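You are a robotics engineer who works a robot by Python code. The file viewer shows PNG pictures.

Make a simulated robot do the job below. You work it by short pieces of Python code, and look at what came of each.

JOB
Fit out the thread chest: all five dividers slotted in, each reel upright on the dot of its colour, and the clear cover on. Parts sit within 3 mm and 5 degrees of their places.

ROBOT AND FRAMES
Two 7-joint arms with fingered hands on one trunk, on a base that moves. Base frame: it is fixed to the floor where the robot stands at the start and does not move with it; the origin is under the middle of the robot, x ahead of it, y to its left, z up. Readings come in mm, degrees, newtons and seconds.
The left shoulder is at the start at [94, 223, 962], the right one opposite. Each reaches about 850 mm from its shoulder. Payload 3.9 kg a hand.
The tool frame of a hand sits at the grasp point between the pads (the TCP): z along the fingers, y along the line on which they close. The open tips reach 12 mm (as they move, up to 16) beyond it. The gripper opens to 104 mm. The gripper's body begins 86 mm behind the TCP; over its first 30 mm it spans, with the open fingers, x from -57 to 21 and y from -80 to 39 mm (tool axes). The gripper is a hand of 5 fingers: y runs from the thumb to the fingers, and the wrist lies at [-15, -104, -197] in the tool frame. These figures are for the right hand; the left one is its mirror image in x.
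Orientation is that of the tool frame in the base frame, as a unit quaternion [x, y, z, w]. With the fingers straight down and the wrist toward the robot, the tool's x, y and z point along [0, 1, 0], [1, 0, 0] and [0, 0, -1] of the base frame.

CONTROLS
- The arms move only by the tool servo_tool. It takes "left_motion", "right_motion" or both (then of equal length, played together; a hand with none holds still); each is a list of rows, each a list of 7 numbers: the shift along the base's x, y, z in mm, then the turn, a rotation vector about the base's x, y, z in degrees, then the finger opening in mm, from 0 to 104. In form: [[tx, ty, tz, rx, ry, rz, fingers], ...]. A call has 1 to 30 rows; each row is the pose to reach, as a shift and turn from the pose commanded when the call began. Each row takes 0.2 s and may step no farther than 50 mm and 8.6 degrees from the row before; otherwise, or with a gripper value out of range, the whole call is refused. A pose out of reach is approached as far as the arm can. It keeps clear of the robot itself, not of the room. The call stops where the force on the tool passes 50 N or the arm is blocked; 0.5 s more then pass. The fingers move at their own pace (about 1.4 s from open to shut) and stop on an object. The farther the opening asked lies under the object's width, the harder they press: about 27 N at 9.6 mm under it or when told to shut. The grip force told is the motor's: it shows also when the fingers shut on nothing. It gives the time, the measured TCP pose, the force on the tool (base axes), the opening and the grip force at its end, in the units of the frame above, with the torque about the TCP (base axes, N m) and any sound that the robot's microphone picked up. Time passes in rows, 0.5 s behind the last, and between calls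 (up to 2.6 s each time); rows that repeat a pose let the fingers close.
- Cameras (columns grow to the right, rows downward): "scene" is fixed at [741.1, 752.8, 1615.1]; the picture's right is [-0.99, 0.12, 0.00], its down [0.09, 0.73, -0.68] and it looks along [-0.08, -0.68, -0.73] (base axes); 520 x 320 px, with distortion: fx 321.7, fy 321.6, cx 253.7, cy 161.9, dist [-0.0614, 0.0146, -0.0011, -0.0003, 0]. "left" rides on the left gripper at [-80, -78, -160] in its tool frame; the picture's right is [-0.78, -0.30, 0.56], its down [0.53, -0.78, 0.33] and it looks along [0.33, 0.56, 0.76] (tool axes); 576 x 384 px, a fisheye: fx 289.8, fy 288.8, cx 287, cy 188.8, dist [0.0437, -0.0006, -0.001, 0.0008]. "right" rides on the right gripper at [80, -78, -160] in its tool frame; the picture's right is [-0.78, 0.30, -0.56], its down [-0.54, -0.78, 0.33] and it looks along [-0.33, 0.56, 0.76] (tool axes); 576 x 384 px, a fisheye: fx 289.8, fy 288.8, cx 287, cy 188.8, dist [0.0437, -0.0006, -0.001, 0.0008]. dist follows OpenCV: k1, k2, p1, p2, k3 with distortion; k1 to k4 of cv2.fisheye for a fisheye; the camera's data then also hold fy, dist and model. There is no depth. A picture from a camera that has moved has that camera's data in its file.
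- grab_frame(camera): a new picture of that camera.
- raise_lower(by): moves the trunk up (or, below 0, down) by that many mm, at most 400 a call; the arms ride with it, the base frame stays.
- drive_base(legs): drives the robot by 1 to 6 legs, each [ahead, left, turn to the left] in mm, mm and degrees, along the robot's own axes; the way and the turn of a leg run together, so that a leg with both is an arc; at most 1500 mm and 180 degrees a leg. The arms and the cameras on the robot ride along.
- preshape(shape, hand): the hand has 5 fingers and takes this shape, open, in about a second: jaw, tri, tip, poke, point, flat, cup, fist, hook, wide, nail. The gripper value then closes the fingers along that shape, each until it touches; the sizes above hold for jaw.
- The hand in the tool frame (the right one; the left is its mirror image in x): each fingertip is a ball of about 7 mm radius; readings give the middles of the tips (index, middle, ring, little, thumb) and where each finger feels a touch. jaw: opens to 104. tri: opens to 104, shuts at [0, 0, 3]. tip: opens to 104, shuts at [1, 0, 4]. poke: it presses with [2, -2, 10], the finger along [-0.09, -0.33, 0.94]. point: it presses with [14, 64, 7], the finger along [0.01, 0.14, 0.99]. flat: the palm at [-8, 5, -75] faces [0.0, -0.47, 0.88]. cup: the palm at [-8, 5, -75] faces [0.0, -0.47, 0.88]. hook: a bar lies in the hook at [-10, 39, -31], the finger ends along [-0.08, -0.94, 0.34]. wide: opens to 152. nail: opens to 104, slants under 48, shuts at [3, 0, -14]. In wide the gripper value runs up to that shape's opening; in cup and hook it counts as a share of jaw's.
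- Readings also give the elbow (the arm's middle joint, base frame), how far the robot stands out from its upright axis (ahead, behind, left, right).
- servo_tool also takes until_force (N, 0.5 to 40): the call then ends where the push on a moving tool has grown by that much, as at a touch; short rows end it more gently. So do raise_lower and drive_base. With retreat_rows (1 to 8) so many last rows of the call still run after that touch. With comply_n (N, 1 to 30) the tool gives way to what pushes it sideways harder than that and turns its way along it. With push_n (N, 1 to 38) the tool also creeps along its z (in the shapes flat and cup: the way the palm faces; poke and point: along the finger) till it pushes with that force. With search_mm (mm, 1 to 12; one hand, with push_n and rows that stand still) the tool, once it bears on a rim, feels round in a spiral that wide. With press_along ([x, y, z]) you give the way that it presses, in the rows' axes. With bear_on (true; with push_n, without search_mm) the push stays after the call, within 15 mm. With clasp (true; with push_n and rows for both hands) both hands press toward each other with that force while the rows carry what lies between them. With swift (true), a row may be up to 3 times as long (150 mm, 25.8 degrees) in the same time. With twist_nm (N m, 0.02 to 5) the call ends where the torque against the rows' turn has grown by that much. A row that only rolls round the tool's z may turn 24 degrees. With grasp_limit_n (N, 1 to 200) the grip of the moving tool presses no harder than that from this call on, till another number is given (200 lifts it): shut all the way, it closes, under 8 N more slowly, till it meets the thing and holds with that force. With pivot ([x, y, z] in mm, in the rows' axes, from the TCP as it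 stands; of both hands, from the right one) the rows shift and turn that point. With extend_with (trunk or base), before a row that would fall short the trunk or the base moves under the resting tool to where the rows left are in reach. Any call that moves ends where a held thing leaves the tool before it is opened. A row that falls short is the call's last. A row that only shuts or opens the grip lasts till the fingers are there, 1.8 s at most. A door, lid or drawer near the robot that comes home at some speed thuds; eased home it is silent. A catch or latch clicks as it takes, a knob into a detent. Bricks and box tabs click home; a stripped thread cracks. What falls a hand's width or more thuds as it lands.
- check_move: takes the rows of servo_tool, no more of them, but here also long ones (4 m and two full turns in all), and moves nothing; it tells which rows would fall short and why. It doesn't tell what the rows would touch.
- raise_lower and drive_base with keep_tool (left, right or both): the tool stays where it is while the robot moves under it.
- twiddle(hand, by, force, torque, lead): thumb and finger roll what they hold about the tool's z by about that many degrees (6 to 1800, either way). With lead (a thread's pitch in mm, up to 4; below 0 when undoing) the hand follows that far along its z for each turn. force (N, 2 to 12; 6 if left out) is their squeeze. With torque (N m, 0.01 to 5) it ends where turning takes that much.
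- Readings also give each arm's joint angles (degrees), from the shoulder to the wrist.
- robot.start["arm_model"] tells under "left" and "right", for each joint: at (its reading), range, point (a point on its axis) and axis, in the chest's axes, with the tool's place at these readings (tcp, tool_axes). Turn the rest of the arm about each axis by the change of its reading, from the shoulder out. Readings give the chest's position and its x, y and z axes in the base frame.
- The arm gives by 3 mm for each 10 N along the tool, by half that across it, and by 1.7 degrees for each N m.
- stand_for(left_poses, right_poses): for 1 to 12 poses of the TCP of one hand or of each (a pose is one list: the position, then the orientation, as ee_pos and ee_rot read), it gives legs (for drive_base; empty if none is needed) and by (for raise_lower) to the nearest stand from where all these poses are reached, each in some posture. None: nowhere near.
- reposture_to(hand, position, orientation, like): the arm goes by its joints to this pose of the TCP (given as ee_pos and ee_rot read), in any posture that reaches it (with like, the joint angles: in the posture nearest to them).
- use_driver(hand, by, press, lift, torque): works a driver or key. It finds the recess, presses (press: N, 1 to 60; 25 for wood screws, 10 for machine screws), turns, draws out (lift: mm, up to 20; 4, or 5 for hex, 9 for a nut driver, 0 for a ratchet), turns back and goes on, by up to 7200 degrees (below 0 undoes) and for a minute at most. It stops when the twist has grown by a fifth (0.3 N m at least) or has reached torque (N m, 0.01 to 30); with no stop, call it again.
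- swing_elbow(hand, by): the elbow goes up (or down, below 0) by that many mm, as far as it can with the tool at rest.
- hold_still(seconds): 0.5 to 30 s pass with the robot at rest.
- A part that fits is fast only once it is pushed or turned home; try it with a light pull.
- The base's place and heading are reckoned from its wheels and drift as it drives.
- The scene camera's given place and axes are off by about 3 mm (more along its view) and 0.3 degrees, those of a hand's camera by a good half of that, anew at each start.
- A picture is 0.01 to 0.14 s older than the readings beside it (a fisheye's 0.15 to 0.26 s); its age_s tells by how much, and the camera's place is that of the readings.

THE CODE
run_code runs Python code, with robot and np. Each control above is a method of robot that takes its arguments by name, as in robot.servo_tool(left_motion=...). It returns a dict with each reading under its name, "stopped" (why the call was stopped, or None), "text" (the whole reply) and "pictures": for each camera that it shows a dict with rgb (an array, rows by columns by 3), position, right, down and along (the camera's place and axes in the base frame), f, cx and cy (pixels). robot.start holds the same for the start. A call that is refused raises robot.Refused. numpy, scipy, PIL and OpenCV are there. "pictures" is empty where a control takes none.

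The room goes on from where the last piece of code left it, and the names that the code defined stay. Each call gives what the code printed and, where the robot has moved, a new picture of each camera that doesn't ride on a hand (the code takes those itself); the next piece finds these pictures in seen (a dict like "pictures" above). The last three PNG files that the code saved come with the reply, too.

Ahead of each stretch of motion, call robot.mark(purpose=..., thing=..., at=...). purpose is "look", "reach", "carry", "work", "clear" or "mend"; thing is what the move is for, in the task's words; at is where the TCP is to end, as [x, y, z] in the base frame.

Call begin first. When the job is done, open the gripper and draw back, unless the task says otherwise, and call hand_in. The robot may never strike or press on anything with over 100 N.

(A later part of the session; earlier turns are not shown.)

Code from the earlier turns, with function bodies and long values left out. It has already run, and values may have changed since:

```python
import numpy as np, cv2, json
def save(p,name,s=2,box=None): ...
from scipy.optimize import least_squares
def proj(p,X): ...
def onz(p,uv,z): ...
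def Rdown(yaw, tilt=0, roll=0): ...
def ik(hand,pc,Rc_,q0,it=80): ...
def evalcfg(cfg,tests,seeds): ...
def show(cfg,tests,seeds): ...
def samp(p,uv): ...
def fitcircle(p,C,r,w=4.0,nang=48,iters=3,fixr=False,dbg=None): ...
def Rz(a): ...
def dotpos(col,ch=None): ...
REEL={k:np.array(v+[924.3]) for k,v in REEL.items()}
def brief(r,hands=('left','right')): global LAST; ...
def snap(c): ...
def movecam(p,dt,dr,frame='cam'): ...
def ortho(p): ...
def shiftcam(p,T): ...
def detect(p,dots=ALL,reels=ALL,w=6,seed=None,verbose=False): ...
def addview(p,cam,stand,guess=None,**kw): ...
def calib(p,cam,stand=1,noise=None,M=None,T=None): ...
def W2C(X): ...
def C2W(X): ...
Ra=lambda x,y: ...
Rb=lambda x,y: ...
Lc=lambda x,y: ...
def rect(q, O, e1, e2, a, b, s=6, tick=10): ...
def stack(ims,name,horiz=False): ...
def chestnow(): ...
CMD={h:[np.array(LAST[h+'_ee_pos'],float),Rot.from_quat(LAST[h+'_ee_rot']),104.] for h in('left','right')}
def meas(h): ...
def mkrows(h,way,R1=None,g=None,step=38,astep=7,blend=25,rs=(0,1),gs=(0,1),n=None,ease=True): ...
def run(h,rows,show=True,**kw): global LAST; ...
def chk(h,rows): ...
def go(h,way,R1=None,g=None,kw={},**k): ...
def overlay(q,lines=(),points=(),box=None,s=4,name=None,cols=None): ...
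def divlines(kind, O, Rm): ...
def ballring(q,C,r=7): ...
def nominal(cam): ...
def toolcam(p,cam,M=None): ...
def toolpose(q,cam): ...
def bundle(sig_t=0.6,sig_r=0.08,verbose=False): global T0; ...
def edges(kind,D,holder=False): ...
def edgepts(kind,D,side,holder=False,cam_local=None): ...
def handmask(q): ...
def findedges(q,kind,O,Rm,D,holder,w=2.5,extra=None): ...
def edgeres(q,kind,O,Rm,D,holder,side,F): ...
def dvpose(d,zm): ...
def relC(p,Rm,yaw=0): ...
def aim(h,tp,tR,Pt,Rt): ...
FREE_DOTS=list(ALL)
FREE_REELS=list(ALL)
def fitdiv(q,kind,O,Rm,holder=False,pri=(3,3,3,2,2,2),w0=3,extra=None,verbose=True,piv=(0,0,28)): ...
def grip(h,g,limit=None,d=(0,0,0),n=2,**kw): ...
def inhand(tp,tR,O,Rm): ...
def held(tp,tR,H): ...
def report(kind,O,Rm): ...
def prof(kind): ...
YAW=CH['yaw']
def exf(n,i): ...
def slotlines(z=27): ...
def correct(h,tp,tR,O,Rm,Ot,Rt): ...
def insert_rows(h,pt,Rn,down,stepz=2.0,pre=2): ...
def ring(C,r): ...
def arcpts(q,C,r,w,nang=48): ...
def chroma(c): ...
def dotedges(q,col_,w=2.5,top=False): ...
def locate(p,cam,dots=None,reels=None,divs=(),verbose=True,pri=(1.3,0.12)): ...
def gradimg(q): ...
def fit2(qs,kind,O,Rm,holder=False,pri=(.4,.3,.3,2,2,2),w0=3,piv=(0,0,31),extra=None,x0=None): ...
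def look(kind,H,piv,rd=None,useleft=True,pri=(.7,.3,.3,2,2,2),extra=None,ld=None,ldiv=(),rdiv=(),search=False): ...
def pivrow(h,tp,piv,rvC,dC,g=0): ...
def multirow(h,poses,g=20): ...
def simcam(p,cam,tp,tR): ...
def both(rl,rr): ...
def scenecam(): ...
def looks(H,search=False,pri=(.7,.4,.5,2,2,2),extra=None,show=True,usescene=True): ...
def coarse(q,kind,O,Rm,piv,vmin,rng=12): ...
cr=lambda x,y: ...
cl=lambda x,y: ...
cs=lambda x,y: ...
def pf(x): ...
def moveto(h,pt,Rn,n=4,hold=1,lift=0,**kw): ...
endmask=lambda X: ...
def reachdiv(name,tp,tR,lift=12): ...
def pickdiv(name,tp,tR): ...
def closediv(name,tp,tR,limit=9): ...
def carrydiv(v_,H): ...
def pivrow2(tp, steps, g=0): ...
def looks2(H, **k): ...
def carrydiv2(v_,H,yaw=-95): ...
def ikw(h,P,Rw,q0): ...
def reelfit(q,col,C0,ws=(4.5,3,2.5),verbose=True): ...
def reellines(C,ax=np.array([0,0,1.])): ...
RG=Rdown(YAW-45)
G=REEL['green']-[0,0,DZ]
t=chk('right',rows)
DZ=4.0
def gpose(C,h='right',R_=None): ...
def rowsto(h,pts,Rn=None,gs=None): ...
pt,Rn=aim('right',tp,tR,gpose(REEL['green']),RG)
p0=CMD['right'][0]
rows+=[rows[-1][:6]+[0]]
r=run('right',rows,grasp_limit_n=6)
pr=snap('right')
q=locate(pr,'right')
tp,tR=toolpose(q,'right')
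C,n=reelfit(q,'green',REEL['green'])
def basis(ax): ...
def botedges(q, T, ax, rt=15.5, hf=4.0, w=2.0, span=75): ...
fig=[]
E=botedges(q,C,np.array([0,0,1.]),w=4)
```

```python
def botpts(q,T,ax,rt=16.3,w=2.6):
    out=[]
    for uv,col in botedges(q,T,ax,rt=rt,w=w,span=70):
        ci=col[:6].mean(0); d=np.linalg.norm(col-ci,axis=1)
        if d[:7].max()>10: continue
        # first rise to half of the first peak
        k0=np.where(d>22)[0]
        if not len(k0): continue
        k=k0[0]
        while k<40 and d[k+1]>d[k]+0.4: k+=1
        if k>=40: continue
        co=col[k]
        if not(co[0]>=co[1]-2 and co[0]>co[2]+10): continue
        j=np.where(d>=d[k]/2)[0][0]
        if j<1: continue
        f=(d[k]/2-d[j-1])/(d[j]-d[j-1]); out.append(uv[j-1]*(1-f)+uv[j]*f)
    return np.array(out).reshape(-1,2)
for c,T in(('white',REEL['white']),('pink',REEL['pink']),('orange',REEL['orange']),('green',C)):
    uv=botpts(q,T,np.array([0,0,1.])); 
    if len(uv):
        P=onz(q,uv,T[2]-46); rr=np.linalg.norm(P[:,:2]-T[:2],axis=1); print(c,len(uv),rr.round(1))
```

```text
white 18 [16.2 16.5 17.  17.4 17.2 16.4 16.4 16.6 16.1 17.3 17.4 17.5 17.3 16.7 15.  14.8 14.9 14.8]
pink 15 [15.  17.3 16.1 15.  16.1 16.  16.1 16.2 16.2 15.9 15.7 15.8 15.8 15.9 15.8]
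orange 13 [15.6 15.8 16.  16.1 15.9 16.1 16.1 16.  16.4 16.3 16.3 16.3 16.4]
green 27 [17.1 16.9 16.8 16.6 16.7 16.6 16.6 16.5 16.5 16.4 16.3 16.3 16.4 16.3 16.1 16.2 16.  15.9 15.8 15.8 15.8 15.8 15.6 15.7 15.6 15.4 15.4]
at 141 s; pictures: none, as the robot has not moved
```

```python
def heldreel(h,col,hin,show=True,name='a.png'):
    p=snap(h); q=locate(p,h,divs=LDIV); tp,tR=toolpose(q,h)
    T0=tp+tR.apply(hin); T,n=reelfit(q,col,T0,verbose=False)
    B=T-[0,0,46]; nb=0
    for it in range(2):
        ax=(T-B)/np.linalg.norm(T-B); uv=botpts(q,T,ax,w=(3.2,2.4)[it]); nb=len(uv)
        if nb<7: break
        P=onz(q,uv,B[2])[:,:2]
        so=least_squares(lambda x: np.r_[(np.linalg.norm(P-x,axis=1)-16.1)/.3,(x-T[:2])/1.5],B[:2],loss='cauchy',f_scale=1.5); B[:2]=so.x
    ax=(T-B)/np.linalg.norm(T-B); F=T-ax*50; D=dotpos(col)
    print('tool',relC(tp,tR,-45),'reading',relC(*meas(h),-45)[0]); print(' top-dot',(W2C(T)-W2C(D)).round(2),n,'foot-dot',(W2C(F)-W2C(D)).round(2),nb,'in hand',tR.inv().apply(T-tp).round(2))
    if show:
        uv=proj(q,T)[0]; bx=(int(uv[0]-115),int(uv[1]-75),int(uv[0]+85),int(uv[1]+85))
        overlay(q,[ring(T,12.1),ring(T-ax*46,16.1),ring(D,16.6)],box=bx,s=5,name=name)
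    return q,tp,tR,T,F
LDIV=[]
def carryreel(h,col,tp,tR,hin,zfoot=31,zpass=58,R_=None,bias=(0,0,0)):
    R_=RG if R_ is None else R_
    D=dotpos(col); Tt=D+[0,0,zfoot+50]; Pt=Tt-R_.apply(hin)+np.array(bias)
    pt,Rn=aim(h,tp,tR,Pt,R_); p0=CMD[h][0]
    zp=pt[2]+zpass-zfoot
    robot.mark(purpose='carry',thing=col+' reel',at=(Pt-[0,0,zfoot]).tolist())
    rows=mkrows(h,[np.r_[p0[:2],zp+6],np.r_[pt[:2],zp+4],pt],Rn,step=36,blend=26,rs=(.2,.8)); rows+=[rows[-1]]
    t=chk(h,rows)
    if 'every row' not in t: print('NOT RUN',t); return None
    r=run(h,rows); print(len(rows),r[h+'_touch']); return r
hin=tR.inv().apply(C-tp)
r=carryreel('right','green',tp,tR,hin,zfoot=31,zpass=44)
q,tp,tR,T,F=heldreel('right','green',hin)
```

```text
stopped: None t 143.4
right [687.1  57.1 960.4] yaw,pitch,roll [-31.94  -0.48  -0.79] F [0.6, 0.8, 0.5] T [0.0, -0.01, 0.02] w 28.5 gf 6.5 q [102.0, 19.1, -117.4, 99.2, -113.2, 87.9, -51.3] el [571.6, -172.5, 1283.4]
8 [[1.2, 16.0, 4.7], None, None, None, [0.4, -18.3, 3.0]]
locate white:21 purple:15 blue:24 teal:22 yellow:27 orange:20 red:27 r_white:47 r_black:27 r_pink:48 [ 1.36  1.58 -0.87  0.23 -0.08  0.16  0.29  0.42] med 0.59 sd [0.25 0.21 0.08 0.04 0.05 0.02]
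tool (array([ 48.63, -72.61,  76.28]), array([-0.92, -0.12, -0.23])) reading [ 49.68 -72.69  75.56]
 top-dot [-1.23 -0.64 80.61] 48 foot-dot [-0.97 -1.2  30.62] 31 in hand [-1.39 -1.23 -4.34]
at 143 s; pictures: scene, a.png
```

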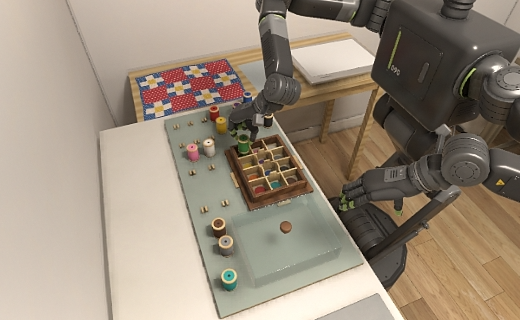

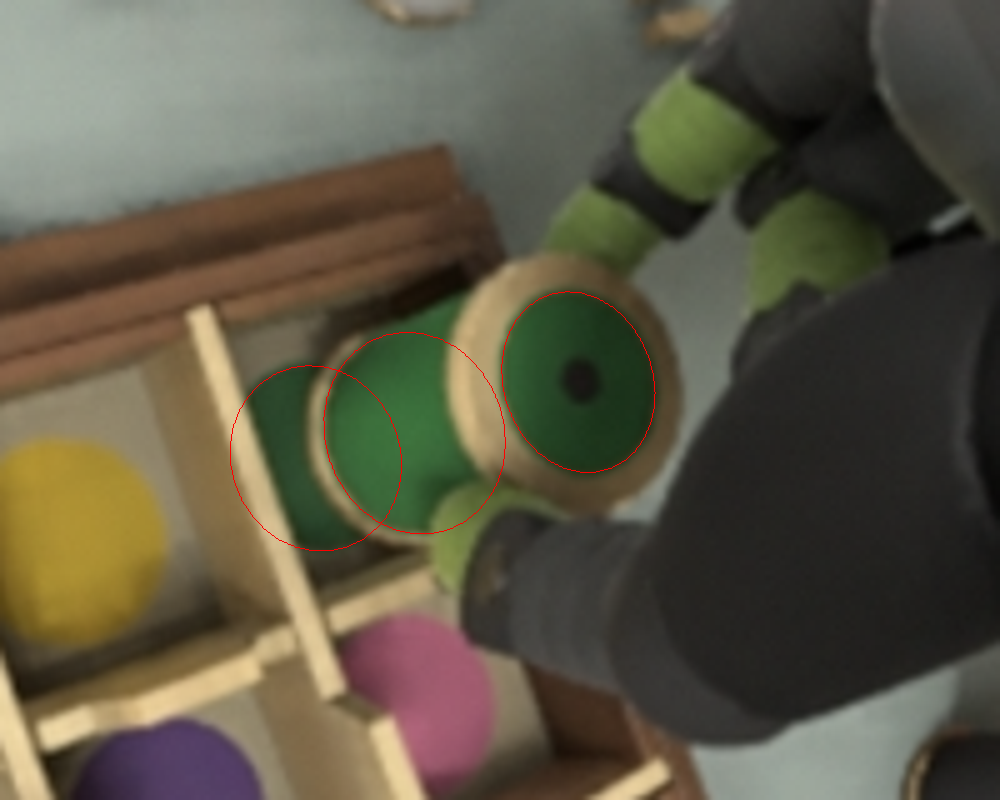

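```python
def lowerreel(h,col,T,F,extra=1.2,uf=3):
    D=dotpos(col); d=D-(0.35*T+0.65*F); dz=F[2]-D[2]+extra
    n=int(np.ceil(dz/4.8)); rows=[]
    for i in range(1,n+1):
        f=min(1,i/2); rows.append([float(d[0]*f),float(d[1]*f),float(-dz*i/n),0,0,0,0])
    rows.append(rows[-1])
    r=run(h,rows,until_force=uf); print(r[h+'_touch']); return r
hin=tR.inv().apply(T-tp)
r=lowerreel('right','green',T,F)
q,tp,tR,T,F=heldreel('right','green',hin)
```

```text
stopped: None t 145.2
right [690.9  61.  931. ] yaw,pitch,roll [-31.94  -0.48  -0.79] F [0.5, -0.4, -0.1] T [0.04, 0.0, 0.0] w 28.4 gf 6.2 q [98.6, 17.7, -119.0, 96.9, -115.8, 85.9, -50.0] el [569.7, -167.6, 1261.2]
[[0.5, 16.0, 4.8], None, None, None, [-0.4, -17.8, 2.5]]
locate white:15 purple:15 blue:14 teal:16 yellow:31 orange:22 red:33 r_white:43 r_pink:48 [ 1.07  2.23 -3.09  0.3   0.09  0.    0.22  0.41] med 0.46 sd [0.28 0.17 0.07 0.03 0.07 0.02]
tool (array([ 51.26, -70.19,  47.47]), array([-1.08, -0.09, -0.28])) reading [ 54.28 -69.78  46.16]
 top-dot [ 1.42  1.8  51.8 ] 48 foot-dot [1.79 0.37 1.83] 8 in hand [-1.37 -1.22 -4.34]
at 145 s; pictures: scene, a.png
```

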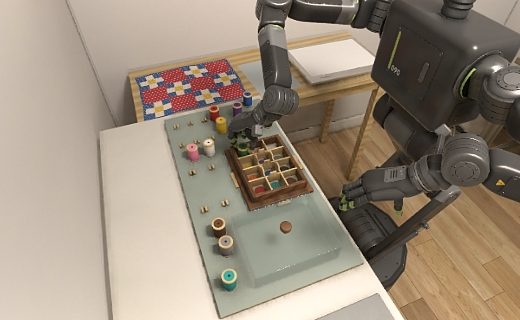

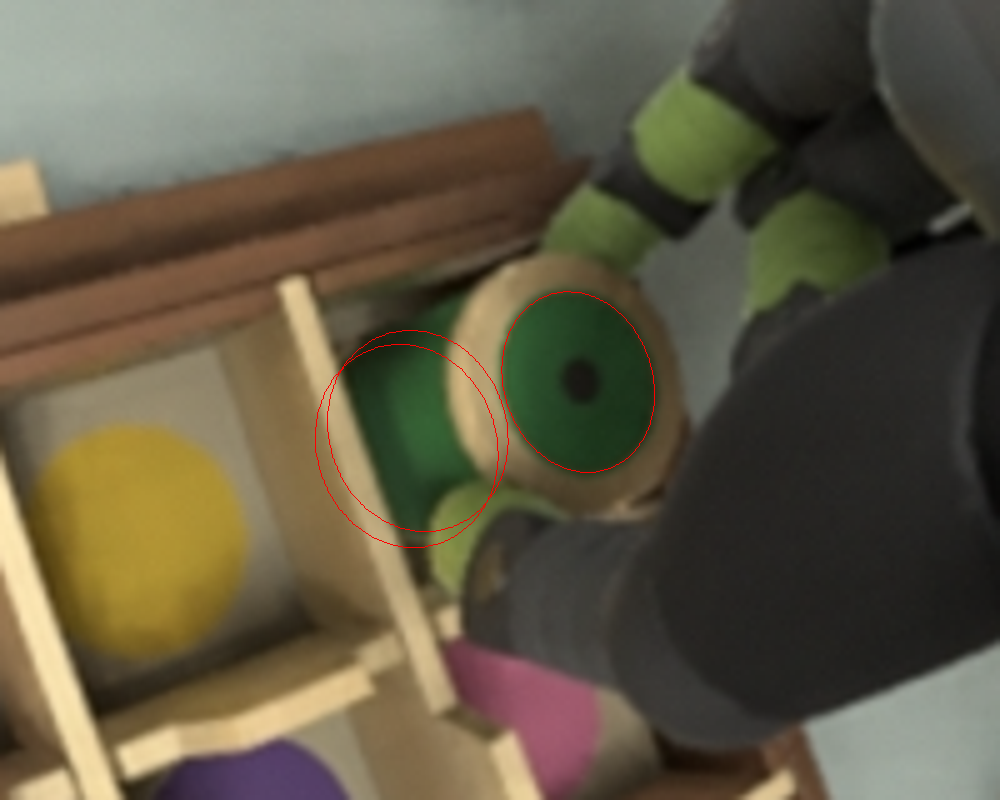

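```python
def setdown(h,col,T,foff,extra=1.5,uf=3,gain=.8):
    D=dotpos(col); d=(D-(T+0.65*foff))*gain; dz=T[2]-50-D[2]+extra
    rows=[[float(d[0]),float(d[1]),float(-min(0.5,dz*.15)),0,0,0,0],[float(d[0]),float(d[1]),float(-dz*.55),0,0,0,0],[float(d[0]),float(d[1]),float(-dz),0,0,0,0]]
    rows.append(rows[-1])
    r=run(h,rows,until_force=uf); print(r[h+'_touch']); return r
foff=Rz(YAW)@np.array([.26,-.56,0])
r=setdown('right','green',T,foff)
q,tp,tR,T,F=heldreel('right','green',hin)
```

```text
stopped: stopped in row 4 (right hand): the force on the tool changed by as much as was asked; the commanded pose now lies on the row's line, as far along as the tool got t 146.6
right [688.6  58.2 929.7] yaw,pitch,roll [-31.94  -0.48  -0.79] F [-0.7, 0.4, 1.7] T [-0.02, 0.0, -0.04] w 29.3 gf 6.2 q [98.6, 18.0, -119.1, 97.3, -116.0, 86.0, -49.8] el [571.6, -169.6, 1267.4]
[[1.5, 16.2, 4.3], None, None, None, [-0.4, -18.0, 3.2]]
locate white:16 purple:14 blue:15 teal:16 yellow:30 orange:24 red:29 r_white:43 r_pink:48 [ 1.17  2.67 -0.64  0.24  0.07  0.05  0.19  0.42] med 0.41 sd [0.27 0.17 0.07 0.03 0.06 0.02]
tool (array([ 50.12, -71.82,  44.67]), array([-1.05, -0.13, -0.29])) reading [ 51.39 -71.97  44.86]
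 top-dot [ 0.39 -0.1  49.01] 48 foot-dot [ 0.57 -1.16 -0.98] 10 in hand [-1.47 -0.95 -4.33]
at 147 s; pictures: scene, a.png
```

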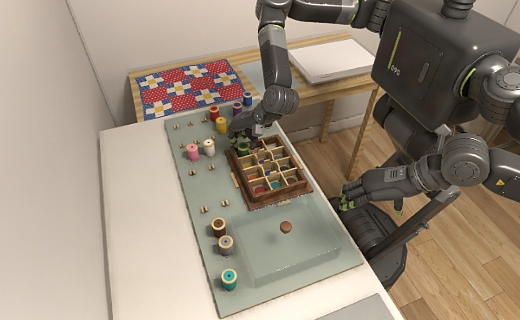

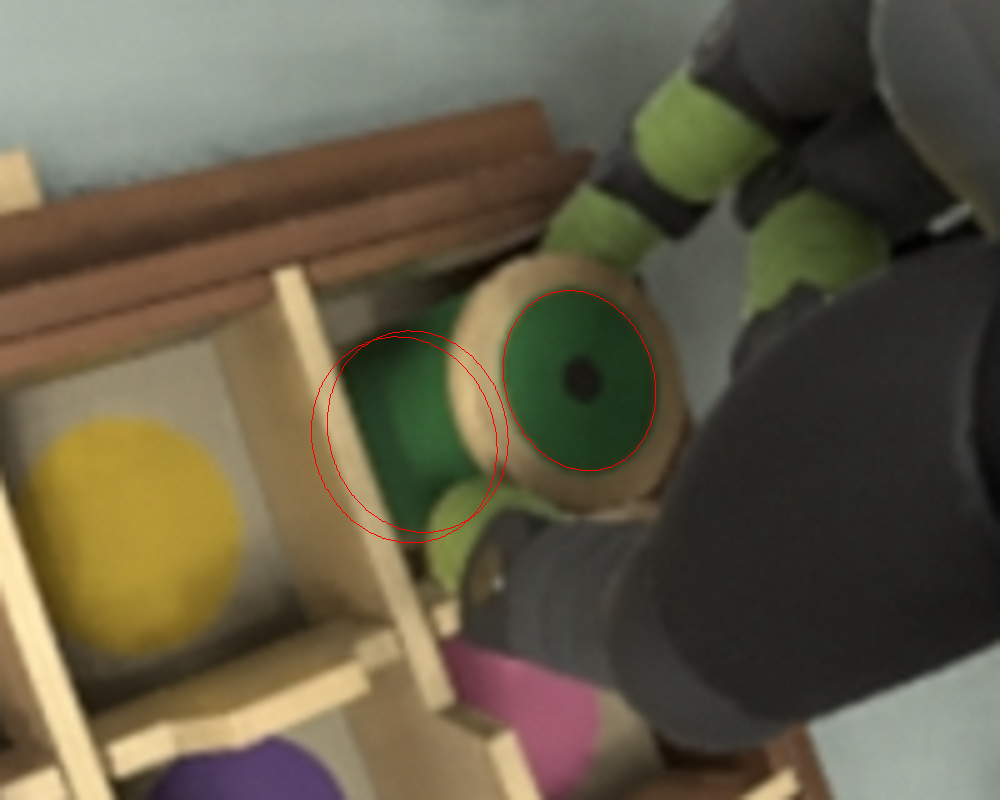

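```python
ZTOP=49.3; PLACED={}
def release(h,col,rise=30,op=40):
    robot.mark(purpose='clear',thing=col+' reel',at=(CMD[h][0]+[0,0,rise]).tolist())
    rows=[[0,0,0,0,0,0,op],[0,0,5,0,0,0,op],[0,0,17,0,0,0,op+1],[0,0,rise,0,0,0,op+2]]
    r=run(h,rows)
    if col in FREE_DOTS: FREE_DOTS.remove(col)
    p=snap(h); q=locate(p,h,divs=LDIV); tp,tR=toolpose(q,h); print('tool',relC(tp,tR,-45))
    C,n=reelfit(q,col,dotpos(col)+[0,0,ZTOP],verbose=False); e=W2C(C)-W2C(dotpos(col)); print('PLACED',col,e.round(2),n)
    REEL[col]=C; PLACED[col]=e
    if n>=20 and col not in FREE_REELS: FREE_REELS.append(col)
    return q,tp,tR
def reachreel(h,col,tp,tR,R_=None,op=50,zpass=None):
    R_=RG if R_ is None else R_
    G=gpose(REEL[col],h,R_); pt,Rn=aim(h,tp,tR,G,R_); p0=CMD[h][0]
    robot.mark(purpose='reach',thing=col+' reel',at=G.tolist())
    zp=p0[2]+6 if zpass is None else zpass
    d=(pt-p0)*[1,1,0]; d/=np.linalg.norm(d)
    rows=mkrows(h,[np.r_[p0[:2]+d[:2]*15,zp],np.r_[pt[:2],max(zp-6,pt[2]+42)],pt],Rn,op,step=36,blend=20,rs=(0,.7),gs=(0,.5)); rows+=[rows[-1]]
    t=chk(h,rows)
    if 'every row' not in t: print('NOT RUN',t); return None
    r=run(h,rows); print(len(rows),r[h+'_touch'])
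    p=snap(h); q=locate(p,h,divs=LDIV); tp,tR=toolpose(q,h)
    C,n=reelfit(q,col,REEL[col]); print('tool',relC(tp,tR,-45),'reel in tool',tR.inv().apply(C-tp).round(2))
    uv=proj(q,C)[0]; bx=(int(uv[0]-115),int(uv[1]-75),int(uv[0]+85),int(uv[1]+85)); overlay(q,[ring(C,12.1)],box=bx,s=4,name='b.png')
    return q,tp,tR,C
q,tp,tR=release('right','green')
overlay(q,[ring(REEL['green'],12.1),ring(dotpos('green')+[0,0,ZTOP],17.2)],box=(120,130,380,340),s=4,name='a.png')
q,tp,tR,C=reachreel('right','white',tp,tR)
```

```text
stopped: None t 148.6
right [687.6  57.4 959.4] yaw,pitch,roll [-31.84  -0.53  -0.69] F [0.0, 0.3, -0.6] T [-0.03, 0.05, 0.01] w 39.8 gf 0.1 q [101.7, 19.1, -117.4, 99.0, -113.6, 87.8, -51.3] el [569.3, -173.3, 1281.3]
locate white:20 purple:16 blue:21 teal:22 yellow:28 orange:21 red:28 r_white:48 r_black:9 r_pink:48 [-2.18  3.83  2.21  0.38  0.05  0.1   0.23  0.5 ] med 0.51 sd [0.26 0.2  0.08 0.04 0.06 0.02]
tool (array([ 49.36, -71.81,  69.8 ]), array([-1.13, -0.23, -0.22]))
PLACED green [ 0.22 -0.01 49.3 ] 48
stopped: None t 150.4
right [795.9  16.  924.6] yaw,pitch,roll [-31.95   0.31  -0.09] F [-0.6, -0.8, 0.0] T [-0.03, 0.01, -0.01] w 48.3 gf 0.0 q [95.9, 21.4, -119.0, 77.9, -116.4, 74.7, -68.1] el [568.5, -186.6, 1248.3]
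Traceback (most recent call last):
  File "code103", line 28, in <module>
    q,tp,tR,C=reachreel('right','white',tp,tR)
              ~~~~~~~~~^^^^^^^^^^^^^^^^^^^^^^^
  File "code103", line 21, in reachreel
    r=run(h,rows); print(len(rows),r[h+'_touch'])
                                   ~^^^^^^^^^^^^
KeyError: 'right_touch'
at 150 s; pictures: scene, a.png
```

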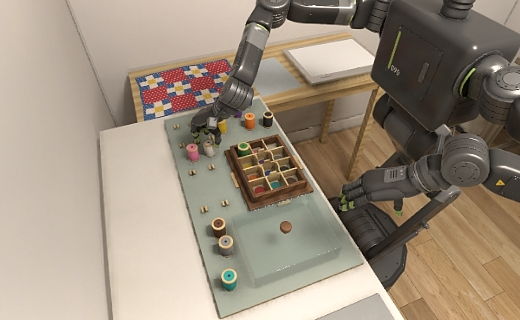

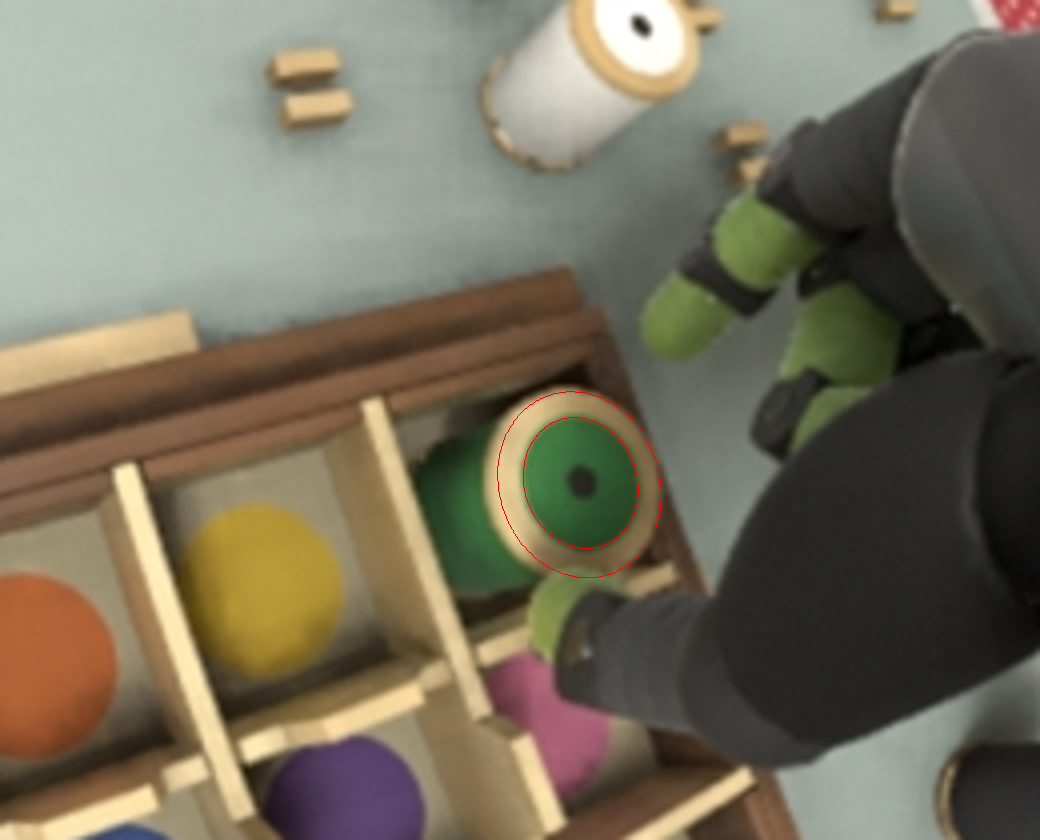

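```python
def lookreel(h,col,name='b.png'):
    p=snap(h); q=locate(p,h,divs=LDIV); tp,tR=toolpose(q,h)
    C,n=reelfit(q,col,REEL[col]); print('tool',relC(tp,tR,-45),'reel in tool',tR.inv().apply(C-tp).round(2))
    uv=proj(q,C)[0]; bx=(int(uv[0]-115),int(uv[1]-75),int(uv[0]+85),int(uv[1]+85)); overlay(q,[ring(C,12.1)],box=bx,s=4,name=name)
    return q,tp,tR,C
def reachreel(h,col,tp,tR,R_=None,op=50,zpass=None):
    R_=RG if R_ is None else R_
    G=gpose(REEL[col],h,R_); pt,Rn=aim(h,tp,tR,G,R_); p0=CMD[h][0]
    robot.mark(purpose='reach',thing=col+' reel',at=G.tolist())
    zp=p0[2]+6 if zpass is None else zpass
    d=(pt-p0)*[1,1,0]; d/=np.linalg.norm(d)
    rows=mkrows(h,[np.r_[p0[:2]+d[:2]*15,zp],np.r_[pt[:2],max(zp-6,pt[2]+42)],pt],Rn,op,step=36,blend=20,rs=(0,.7),gs=(0,.5)); rows+=[rows[-1]]
    t=chk(h,rows)
    if 'every row' not in t: print('NOT RUN',t); return None
    r=run(h,rows); print(len(rows),r.get(h+'_touch'))
    return lookreel(h,col)
q,tp,tR,C=lookreel('right','white')
print(q.get('age_s'))
```

```text
locate r_white:48 r_pink:48 r_yellow:9 r_orange:17 [ 0.68 -2.68 -0.74 -0.12  0.42 -0.16  0.    0.44] med 0.3 sd [0.62 0.44 0.29 0.13 0.18 0.03]
reel white n 48 at [ 143.03 -136.14   37.87] med 0.05
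tool (array([ 146.26, -138.79,   41.81]), array([-0.21,  0.41, -0.39])) reel in tool [-0.41 -4.15  3.95]
0.215
at 150 s; pictures: b.png
```

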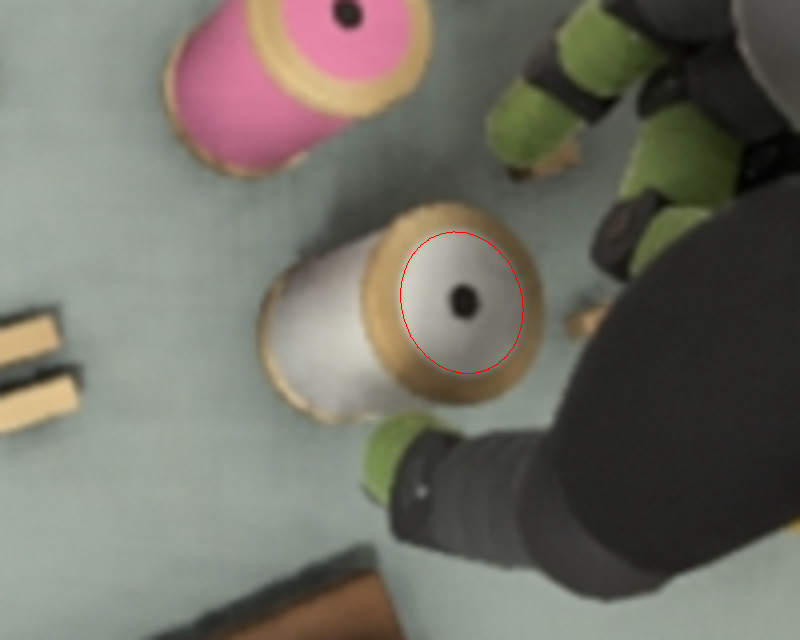

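```python
def closereel(h,col,tp,tR,C,R_=None,limit=6):
    R_=RG if R_ is None else R_
    pt,Rn=aim(h,tp,tR,gpose(C,h,R_),R_); p0=CMD[h][0]; d=pt-p0; rows=[]
    if np.linalg.norm(d)>1.3:
        rows=rowsto(h,[p0+d*[1,1,.5],pt] if abs(d[2])>4 else [pt],Rn,[46,44] if abs(d[2])>4 else [44]); rows+=[rows[-1][:6]+[0]]
    else: rows=[[0,0,0,0,0,0,0]]
    r=run(h,rows,grasp_limit_n=limit); print(r.get(h+'_touch'))
    if col in FREE_REELS: FREE_REELS.remove(col)
    p=snap(h); q=locate(p,h,divs=LDIV); tp,tR=toolpose(q,h)
    C,n=reelfit(q,col,C,verbose=False); hin=tR.inv().apply(C-tp); print('tool',relC(tp,tR,-45),'reading',relC(*meas(h),-45)[0],'in hand',hin.round(2),n)
    ok=n>20 and 25<r[h+'_gripper_width']<33 and abs(hin[0])<3.5 and -8<hin[2]<-1
    if not ok: print('CHECK GRIP'); save(p,'b.png',4,box=(150,130,380,330))
    return ok,q,tp,tR,hin
ok,q,tp,tR,hin=closereel('right','white',tp,tR,C)
if ok:
    r=carryreel('right','white',tp,tR,hin,zfoot=31,zpass=60)
    q,tp,tR,T,F=heldreel('right','white',hin)
```

```text
stopped: None t 152.2
right [792.6  18.  915.9] yaw,pitch,roll [-31.43   0.6    0.34] F [0.1, 0.0, -0.2] T [0.0, -0.02, 0.03] w 32.0 gf 6.2 q [95.1, 21.6, -119.3, 78.6, -117.3, 73.9, -67.2] el [572.0, -186.8, 1243.3]
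[[0.0, 17.1, 4.2], None, None, None, [-0.4, -18.4, 3.2]]
locate r_pink:48 r_orange:20 [-0.33  0.8   1.06 -0.04  0.04 -0.1   0.    0.38] med 0.2 sd [0.43 0.43 0.38 0.12 0.12 0.03]
tool (array([ 143.12, -136.03,   30.13]), array([0.55, 0.11, 0.17])) reading [ 143.17 -135.29   31.06] in hand [-0.24 -1.1  -7.73] 47
stopped: None t 154.9
right [591.7  34.8 957.7] yaw,pitch,roll [-31.33  -0.11   0.2 ] F [0.2, 0.0, 0.0] T [0.02, 0.01, 0.0] w 29.1 gf 6.6 q [102.4, 21.7, -117.0, 119.9, -114.0, 94.9, -34.8] el [566.9, -190.6, 1286.2]
12 [[1.1, 17.1, 4.0], None, None, None, [-1.6, -17.5, 3.0]]
locate white:15 grey:27 black:36 brown:37 purple:22 blue:32 teal:30 yellow:22 orange:18 red:24 r_pink:48 r_yellow:26 r_red:20 r_green:48 [ 2.07  1.09 -0.45  0.23 -0.11  0.12  0.23  0.24] med 0.46 sd [0.12 0.12 0.07 0.02 0.03 0.02]
tool (array([-49.13, -71.61,  72.73]), array([ 0.12, -0.47,  0.16])) reading [-48.29 -72.16  72.86]
 top-dot [-2.34  1.51 80.46] 48 foot-dot [-1.98  2.39 30.46] 21 in hand [-0.   -1.62 -7.73]
at 155 s; pictures: scene, a.png
```

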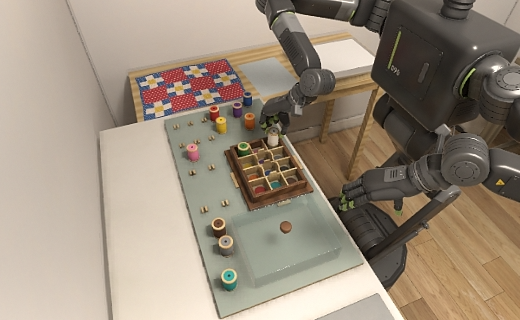

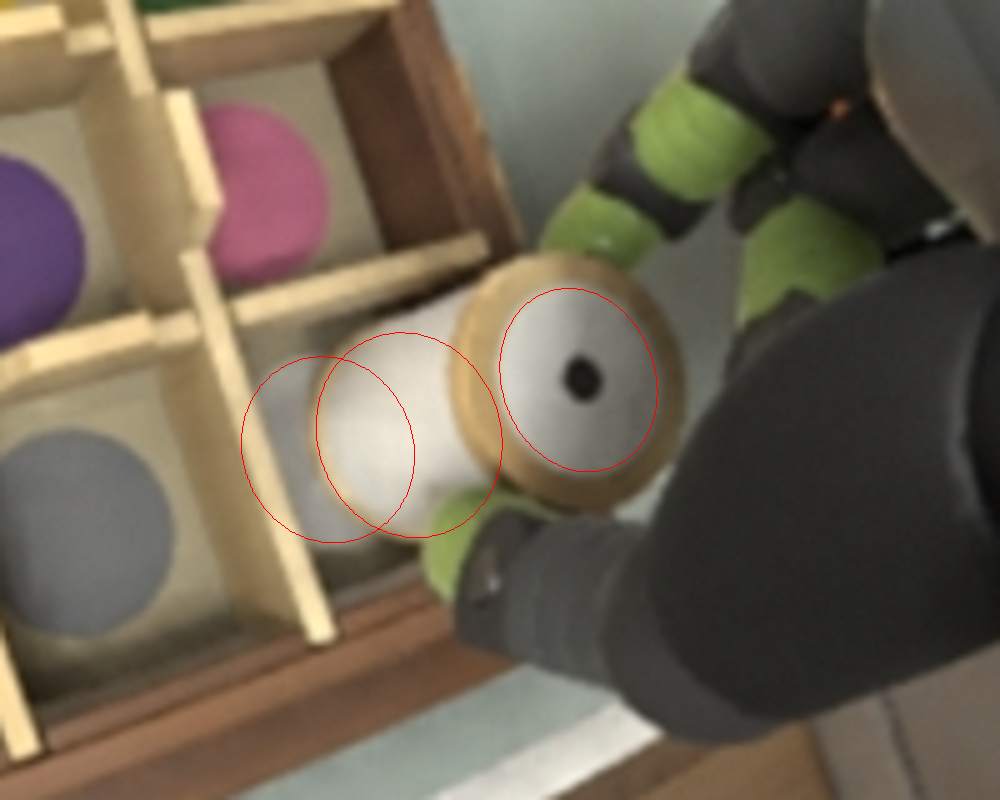

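```python
def lowerreel(h,col,T,F,zf=2.5,gain=.85):
    D=dotpos(col); d=(D-(0.35*T+0.65*F))*gain; dz=T[2]-ZTOP-D[2]-zf
    rows=[[float(d[0]*f),float(d[1]*f),float(-dz*s),0,0,0,0] for f,s in((.8,.08),(1,.3),(1,.6),(1,.86),(1,1),(1,1))]
    r=run(h,rows); print(r.get(h+'_touch')); return r
def setdown(h,col,T,foff,extra=1.6,uf=2.6,gain=.8):
    D=dotpos(col); d=(D-(T+0.65*foff))*gain; dz=max(T[2]-ZTOP-D[2],0)+extra
    rows=[[float(d[0]),float(d[1]),float(-min(0.5,dz*.15)),0,0,0,0],[float(d[0]),float(d[1]),float(-dz*.55),0,0,0,0],[float(d[0]),float(d[1]),float(-dz),0,0,0,0]]
    rows.append(rows[-1])
    r=run(h,rows,until_force=uf); print(r.get(h+'_touch')); return r
def downlook(h,col,name='a.png'):
    p=snap(h); q=locate(p,h,divs=LDIV); tp,tR=toolpose(q,h)
    T,n=reelfit(q,col,dotpos(col)+[0,0,ZTOP],verbose=False); e=W2C(T)-W2C(dotpos(col))
    print('DOWN',col,e.round(2),n,'in hand',tR.inv().apply(T-tp).round(2),'tool',relC(tp,tR,-45)[0])
    uv=proj(q,T)[0]; bx=(int(uv[0]-115),int(uv[1]-75),int(uv[0]+85),int(uv[1]+85))
    overlay(q,[ring(T,12.1),ring(dotpos(col)+[0,0,ZTOP],17.2)],box=bx,s=4,name=name)
    return q,tp,tR,T,e
def place2(h,col,tp,tR,T,F):
    hin=tR.inv().apply(T-tp); foff=(F-T)*[1,1,0]
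    r=lowerreel(h,col,T,F)
    q,tp,tR,T,F=heldreel(h,col,hin,show=False)
    if np.linalg.norm((T-dotpos(col))[:2])>4.5 or r.get('stopped'): print('CHECK'); return q,tp,tR,T,None
    r=setdown(h,col,T,foff)
    return downlook(h,col)
q,tp,tR,T,e=place2('right','white',tp,tR,T,F)
```

```text
stopped: None t 156.3
right [595.4  34.2 930.7] yaw,pitch,roll [-31.43  -0.11   0.2 ] F [0.7, -0.2, 0.2] T [-0.02, -0.02, -0.01] w 29.1 gf 5.9 q [99.8, 20.7, -120.1, 117.9, -117.3, 92.5, -33.7] el [569.4, -182.8, 1268.6]
[[0.6, 16.7, 4.2], None, None, None, [-0.4, -17.9, 2.8]]
locate grey:25 black:35 brown:35 purple:22 blue:29 teal:28 yellow:25 orange:18 red:24 r_pink:40 r_yellow:41 r_red:48 r_green:48 [ 0.39  2.25 -1.61  0.14  0.02  0.1   0.21  0.14] med 0.44 sd [0.09 0.1  0.05 0.02 0.02 0.01]
tool (array([-46.8 , -73.07,  46.36]), array([-0.11, -0.41,  0.21])) reading [-44.83 -73.6   45.86]
 top-dot [ 0.01  0.08 54.07] 48 foot-dot [ 1.   -1.4   4.11] 15 in hand [ 0.01 -1.61 -7.73]
stopped: stopped in row 4 (right hand): the force on the tool changed by as much as was asked; the commanded pose now lies on the row's line, as far along as the tool got t 157.6
right [595.   33.2 927.8] yaw,pitch,roll [-31.33  -0.11   0.2 ] F [0.3, 1.1, -1.0] T [-0.02, 0.0, -0.01] w 29.0 gf 6.3 q [99.4, 20.7, -120.3, 118.0, -117.7, 92.4, -33.4] el [569.9, -183.9, 1268.3]
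[[1.0, 17.1, 3.6], None, None, None, [-1.1, -18.8, 2.8]]
locate grey:25 black:36 brown:32 purple:22 blue:30 teal:30 yellow:22 orange:18 red:22 r_pink:32 r_yellow:44 r_red:23 r_green:48 [-1.44  2.92 -0.1   0.31  0.1   0.01  0.19  0.16] med 0.44 sd [0.1  0.11 0.05 0.02 0.02 0.01]
DOWN white [-0.31 -1.76 49.3 ] 47 in hand [-0.93 -0.84 -7.55] tool [-46.98 -73.71  41.76]
at 158 s; pictures: scene, a.png
```

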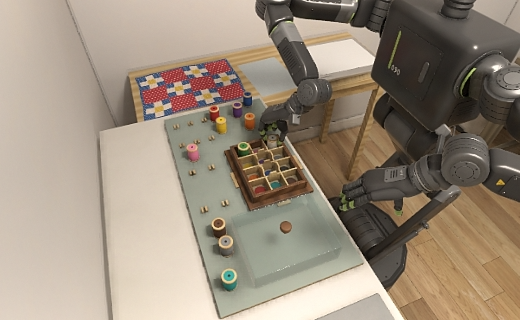

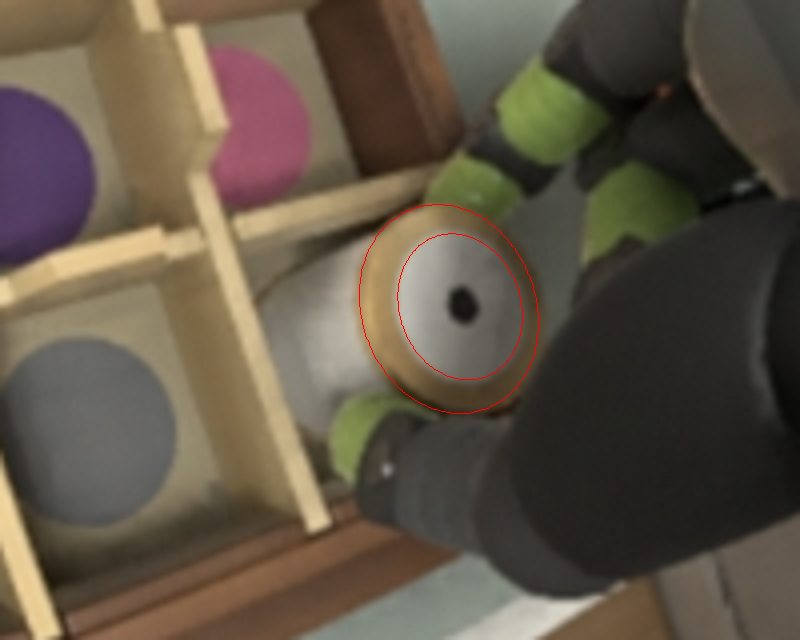

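```python
def release(h,col,tp,tR,rise=28,op=40):
    robot.mark(purpose='clear',thing=col+' reel',at=(CMD[h][0]+[0,0,rise]).tolist())
    rows=[[0,0,0,0,0,0,op],[0,0,6,0,0,0,op],[0,0,19,0,0,0,op+1],[0,0,rise,0,0,0,op+2]]
    r=run(h,rows)
    if col in FREE_DOTS: FREE_DOTS.remove(col)
    p=snap(h); q=locate(p,h,divs=LDIV); tp2,tR2=toolpose(q,h); print('tool',relC(tp2,tR2,-45),'expected',W2C(tp+[0,0,rise]).round(1))
    C,n=reelfit(q,col,dotpos(col)+[0,0,ZTOP],verbose=False); e=W2C(C)-W2C(dotpos(col)); print('PLACED',col,e.round(2),n)
    REEL[col]=C; PLACED[col]=e
    if n>=20 and col not in FREE_REELS: FREE_REELS.append(col)
    uv=proj(q,C)[0]; bx=(int(uv[0]-115),int(uv[1]-85),int(uv[0]+85),int(uv[1]+85))
    overlay(q,[ring(C,12.1),ring(dotpos(col)+[0,0,ZTOP],17.2)],box=bx,s=4,name='c.png')
    return q,np.r_[tp2[:2],tp[2]+rise],tR2,e
q,tp,tR,e=release('right','white',tp,tR)
```

```text
stopped: None t 159.7
right [593.8  33.5 955.2] yaw,pitch,roll [-31.43  -0.11   0.2 ] F [0.1, 0.0, -0.3] T [-0.01, 0.02, 0.05] w 41.1 gf 0.0 q [102.5, 21.8, -118.0, 119.4, -114.4, 93.9, -35.0] el [564.7, -191.9, 1286.0]
locate grey:30 black:35 brown:36 purple:22 blue:30 teal:29 yellow:22 orange:18 red:24 r_pink:48 r_yellow:44 r_red:31 r_green:48 [-1.05  3.14  1.43  0.26  0.13  0.11  0.23  0.16] med 0.4 sd [0.1  0.12 0.05 0.02 0.02 0.02]
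tool (array([-46.78, -73.72,  68.64]), array([-0.16, -0.48,  0.18])) expected [-47.  -73.7  69.8]
PLACED white [-0.37 -1.48 49.3 ] 48
at 160 s; pictures: scene, c.png
```

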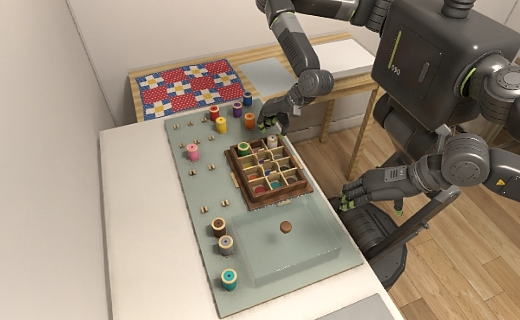

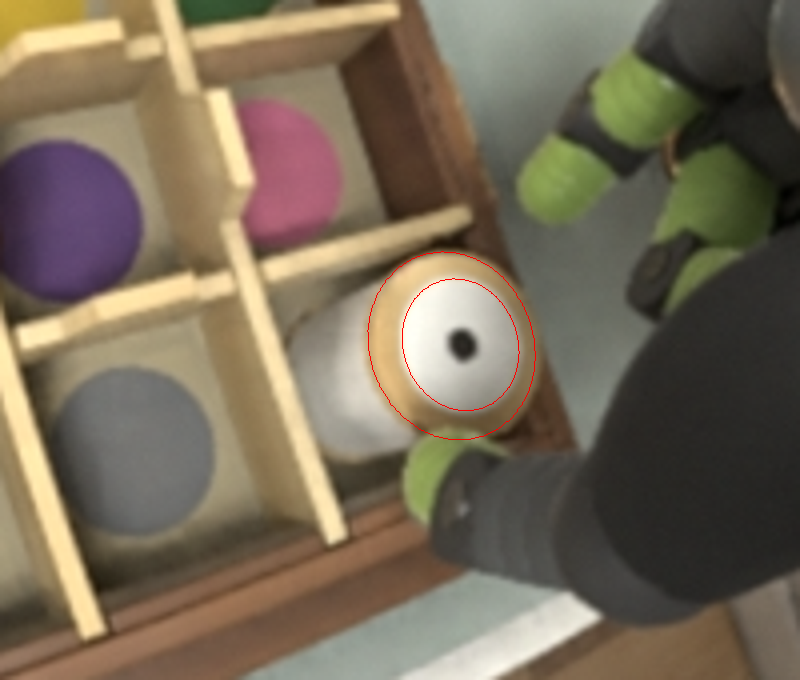

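```python
p=snap('right'); q=locate(p,'right',reels=[c for c in FREE_REELS if c not in PLACED])
for z in(48,49.3,50.5):
    C,n=reelfit(q,'green',dotpos('green')+[0,0,z],verbose=False); print(z,W2C(C)-W2C(dotpos('green')),n)
ql=locate(snap('left'),'left',divs=['P1','P2','Q3'],reels=[c for c in FREE_REELS if c not in PLACED]); qs=scenecam()
for qq in(ql,qs):
  for c in('green','white'):
    for z in(48,49.3,50.5):
        C,n=reelfit(qq,c,dotpos(c)+[0,0,z],verbose=False); print(c,z,(W2C(C)-W2C(dotpos(c))).round(2),n)
print(W2C(q['position']),W2C(ql['position']),W2C(qs['position']))
```

```text
locate grey:26 black:35 brown:36 purple:21 blue:29 teal:28 yellow:17 orange:13 red:22 r_pink:46 r_yellow:41 r_red:25 [-0.87  3.    1.32  0.26  0.11  0.09  0.26  0.15] med 0.42 sd [0.14 0.14 0.06 0.02 0.02 0.02]
48 [ 1.61 -0.81 48.  ] 48
49.3 [ 0.92 -0.02 49.3 ] 48
50.5 [ 0.29  0.7  50.5 ] 48
locate grey:11 black:14 brown:17 r_grey:18 r_brown:48 [ 1.3   1.6  -2.23  0.08 -0.14  0.07  0.02  0.09] med 0.33 sd [0.86 0.57 0.32 0.07 0.09 0.05]
green 48 [ 2.18 -1.99 48.  ] 25
green 49.3 [ 0.77 -0.25 49.3 ] 25
green 50.5 [-0.53  1.35 50.5 ] 25
white 48 [ 0.  0. 48.] 0
white 49.3 [ 0.   0.  49.3] 0
white 50.5 [ 0.   0.  50.5] 0
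green 48 [ 0.92 -1.52 48.  ] 0
green 49.3 [ 1.31 -0.24 49.3 ] 0
green 50.5 [ 2.01  0.79 50.5 ] 0
white 48 [-0.04 -3.49 48.  ] 41
white 49.3 [ 0.32 -3.   49.3 ] 47
white 50.5 [ 0.86 -2.23 50.5 ] 48
[-46.25  36.76 228.35] [-233.91  290.33  311.13] [263.97 592.51 731.41]
at 160 s; pictures: none, as the robot has not moved
```

```python
ZTOP=50.1
for c,e_ in(('green',(0.22,0.45)),('white',(-0.37,-1.0))):
    REEL[c]=dotpos(c)+Rz(YAW)@np.array([*e_,ZTOP]); PLACED[c]=np.array([*e_,ZTOP])
def fetch(h,col,tp,tR,R_=None,zpass=60,Rp=None):
    out=reachreel(h,col,tp,tR,R_)
    if out is None: return None
    q,tp,tR,C=out
    e=tR.inv().apply(C-tp)
    if np.linalg.norm(e[:2]-[0,-1])>6.5 or np.linalg.norm((C-REEL[col])[:2])>2: print('CHECK reach'); return None
    ok,q,tp,tR,hin=closereel(h,col,tp,tR,C,R_)
    if not ok: return None
    r=carryreel(h,col,tp,tR,hin,zfoot=31 if col in('green','white','red','brown') else 42,zpass=zpass,R_=Rp)
    if r is None: return None
    return heldreel(h,col,hin)
out=fetch('right','pink',tp,tR)
if out: q,tp,tR,T,F=out
```

```text
stopped: None t 162.2
right [847.5  31.6 920. ] yaw,pitch,roll [-31.59   0.16  -0.04] F [0.1, -0.5, -0.8] T [0.01, -0.03, -0.02] w 48.5 gf 0.1 q [91.8, 14.6, -117.3, 59.3, -113.7, 70.2, -78.8] el [573.5, -147.2, 1228.1]
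11 None
locate r_pink:38 [ 0.98  0.8   0.43 -0.01  0.03 -0.01  0.    0.33] med 0.18 sd [0.41 0.49 1.38 0.12 0.12 0.12]
reel pink n 38 at [ 195.97 -133.21   37.87] med 0.06
tool (array([ 199.53, -135.17,   35.38]), array([ 0.07,  0.09, -0.05])) reel in tool [-1.13 -3.9  -2.48]
stopped: None t 164.5
right [844.2  32.5 918.8] yaw,pitch,roll [-31.59   0.16  -0.04] F [1.0, 0.1, 0.6] T [0.01, 0.0, -0.03] w 29.0 gf 6.2 q [92.0, 15.0, -117.5, 60.7, -114.1, 70.5, -77.8] el [574.4, -149.1, 1228.2]
[[0.4, 17.5, 4.7], None, None, None, [1.1, -17.2, 3.3]]
locate  [0. 0. 0. 0. 0. 0. 0. 0.] med None sd [1.3  1.3  1.3  0.12 0.12 0.12]
tool (array([ 195.04, -134.  ,   33.53]), array([0.07, 0.1 , 0.01])) reading [ 196.73 -133.2    33.96] in hand [-1.52  0.5  -4.33] 37
stopped: None t 167.1
right [639.1  49.1 972.6] yaw,pitch,roll [-31.59   0.16  -0.04] F [0.2, -0.7, -0.3] T [0.01, -0.01, -0.01] w 29.0 gf 5.9 q [104.2, 21.1, -116.7, 110.5, -112.1, 91.2, -43.7] el [563.5, -185.2, 1293.8]
12 [[-0.3, 17.1, 4.2], None, None, None, [0.1, -17.1, 3.6]]
locate grey:19 black:35 brown:24 purple:22 blue:27 teal:38 yellow:24 orange:24 red:25 r_black:9 r_yellow:14 r_green:48 r_white:32 [ 2.42  0.32 -1.34 -0.02 -0.23  0.    0.23  0.29] med 0.4 sd [0.21 0.23 0.1  0.05 0.05 0.03]
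tool (array([ -0.55, -69.79,  89.5 ]), array([ 0.32,  0.06, -0.01])) reading [  1.13 -69.29  87.76]
 top-dot [-0.98  1.08 93.83] 36 foot-dot [-1.7   1.65 43.84] 18 in hand [-1.09  0.47 -4.33]
at 167 s; pictures: scene, b.png, a.png
```

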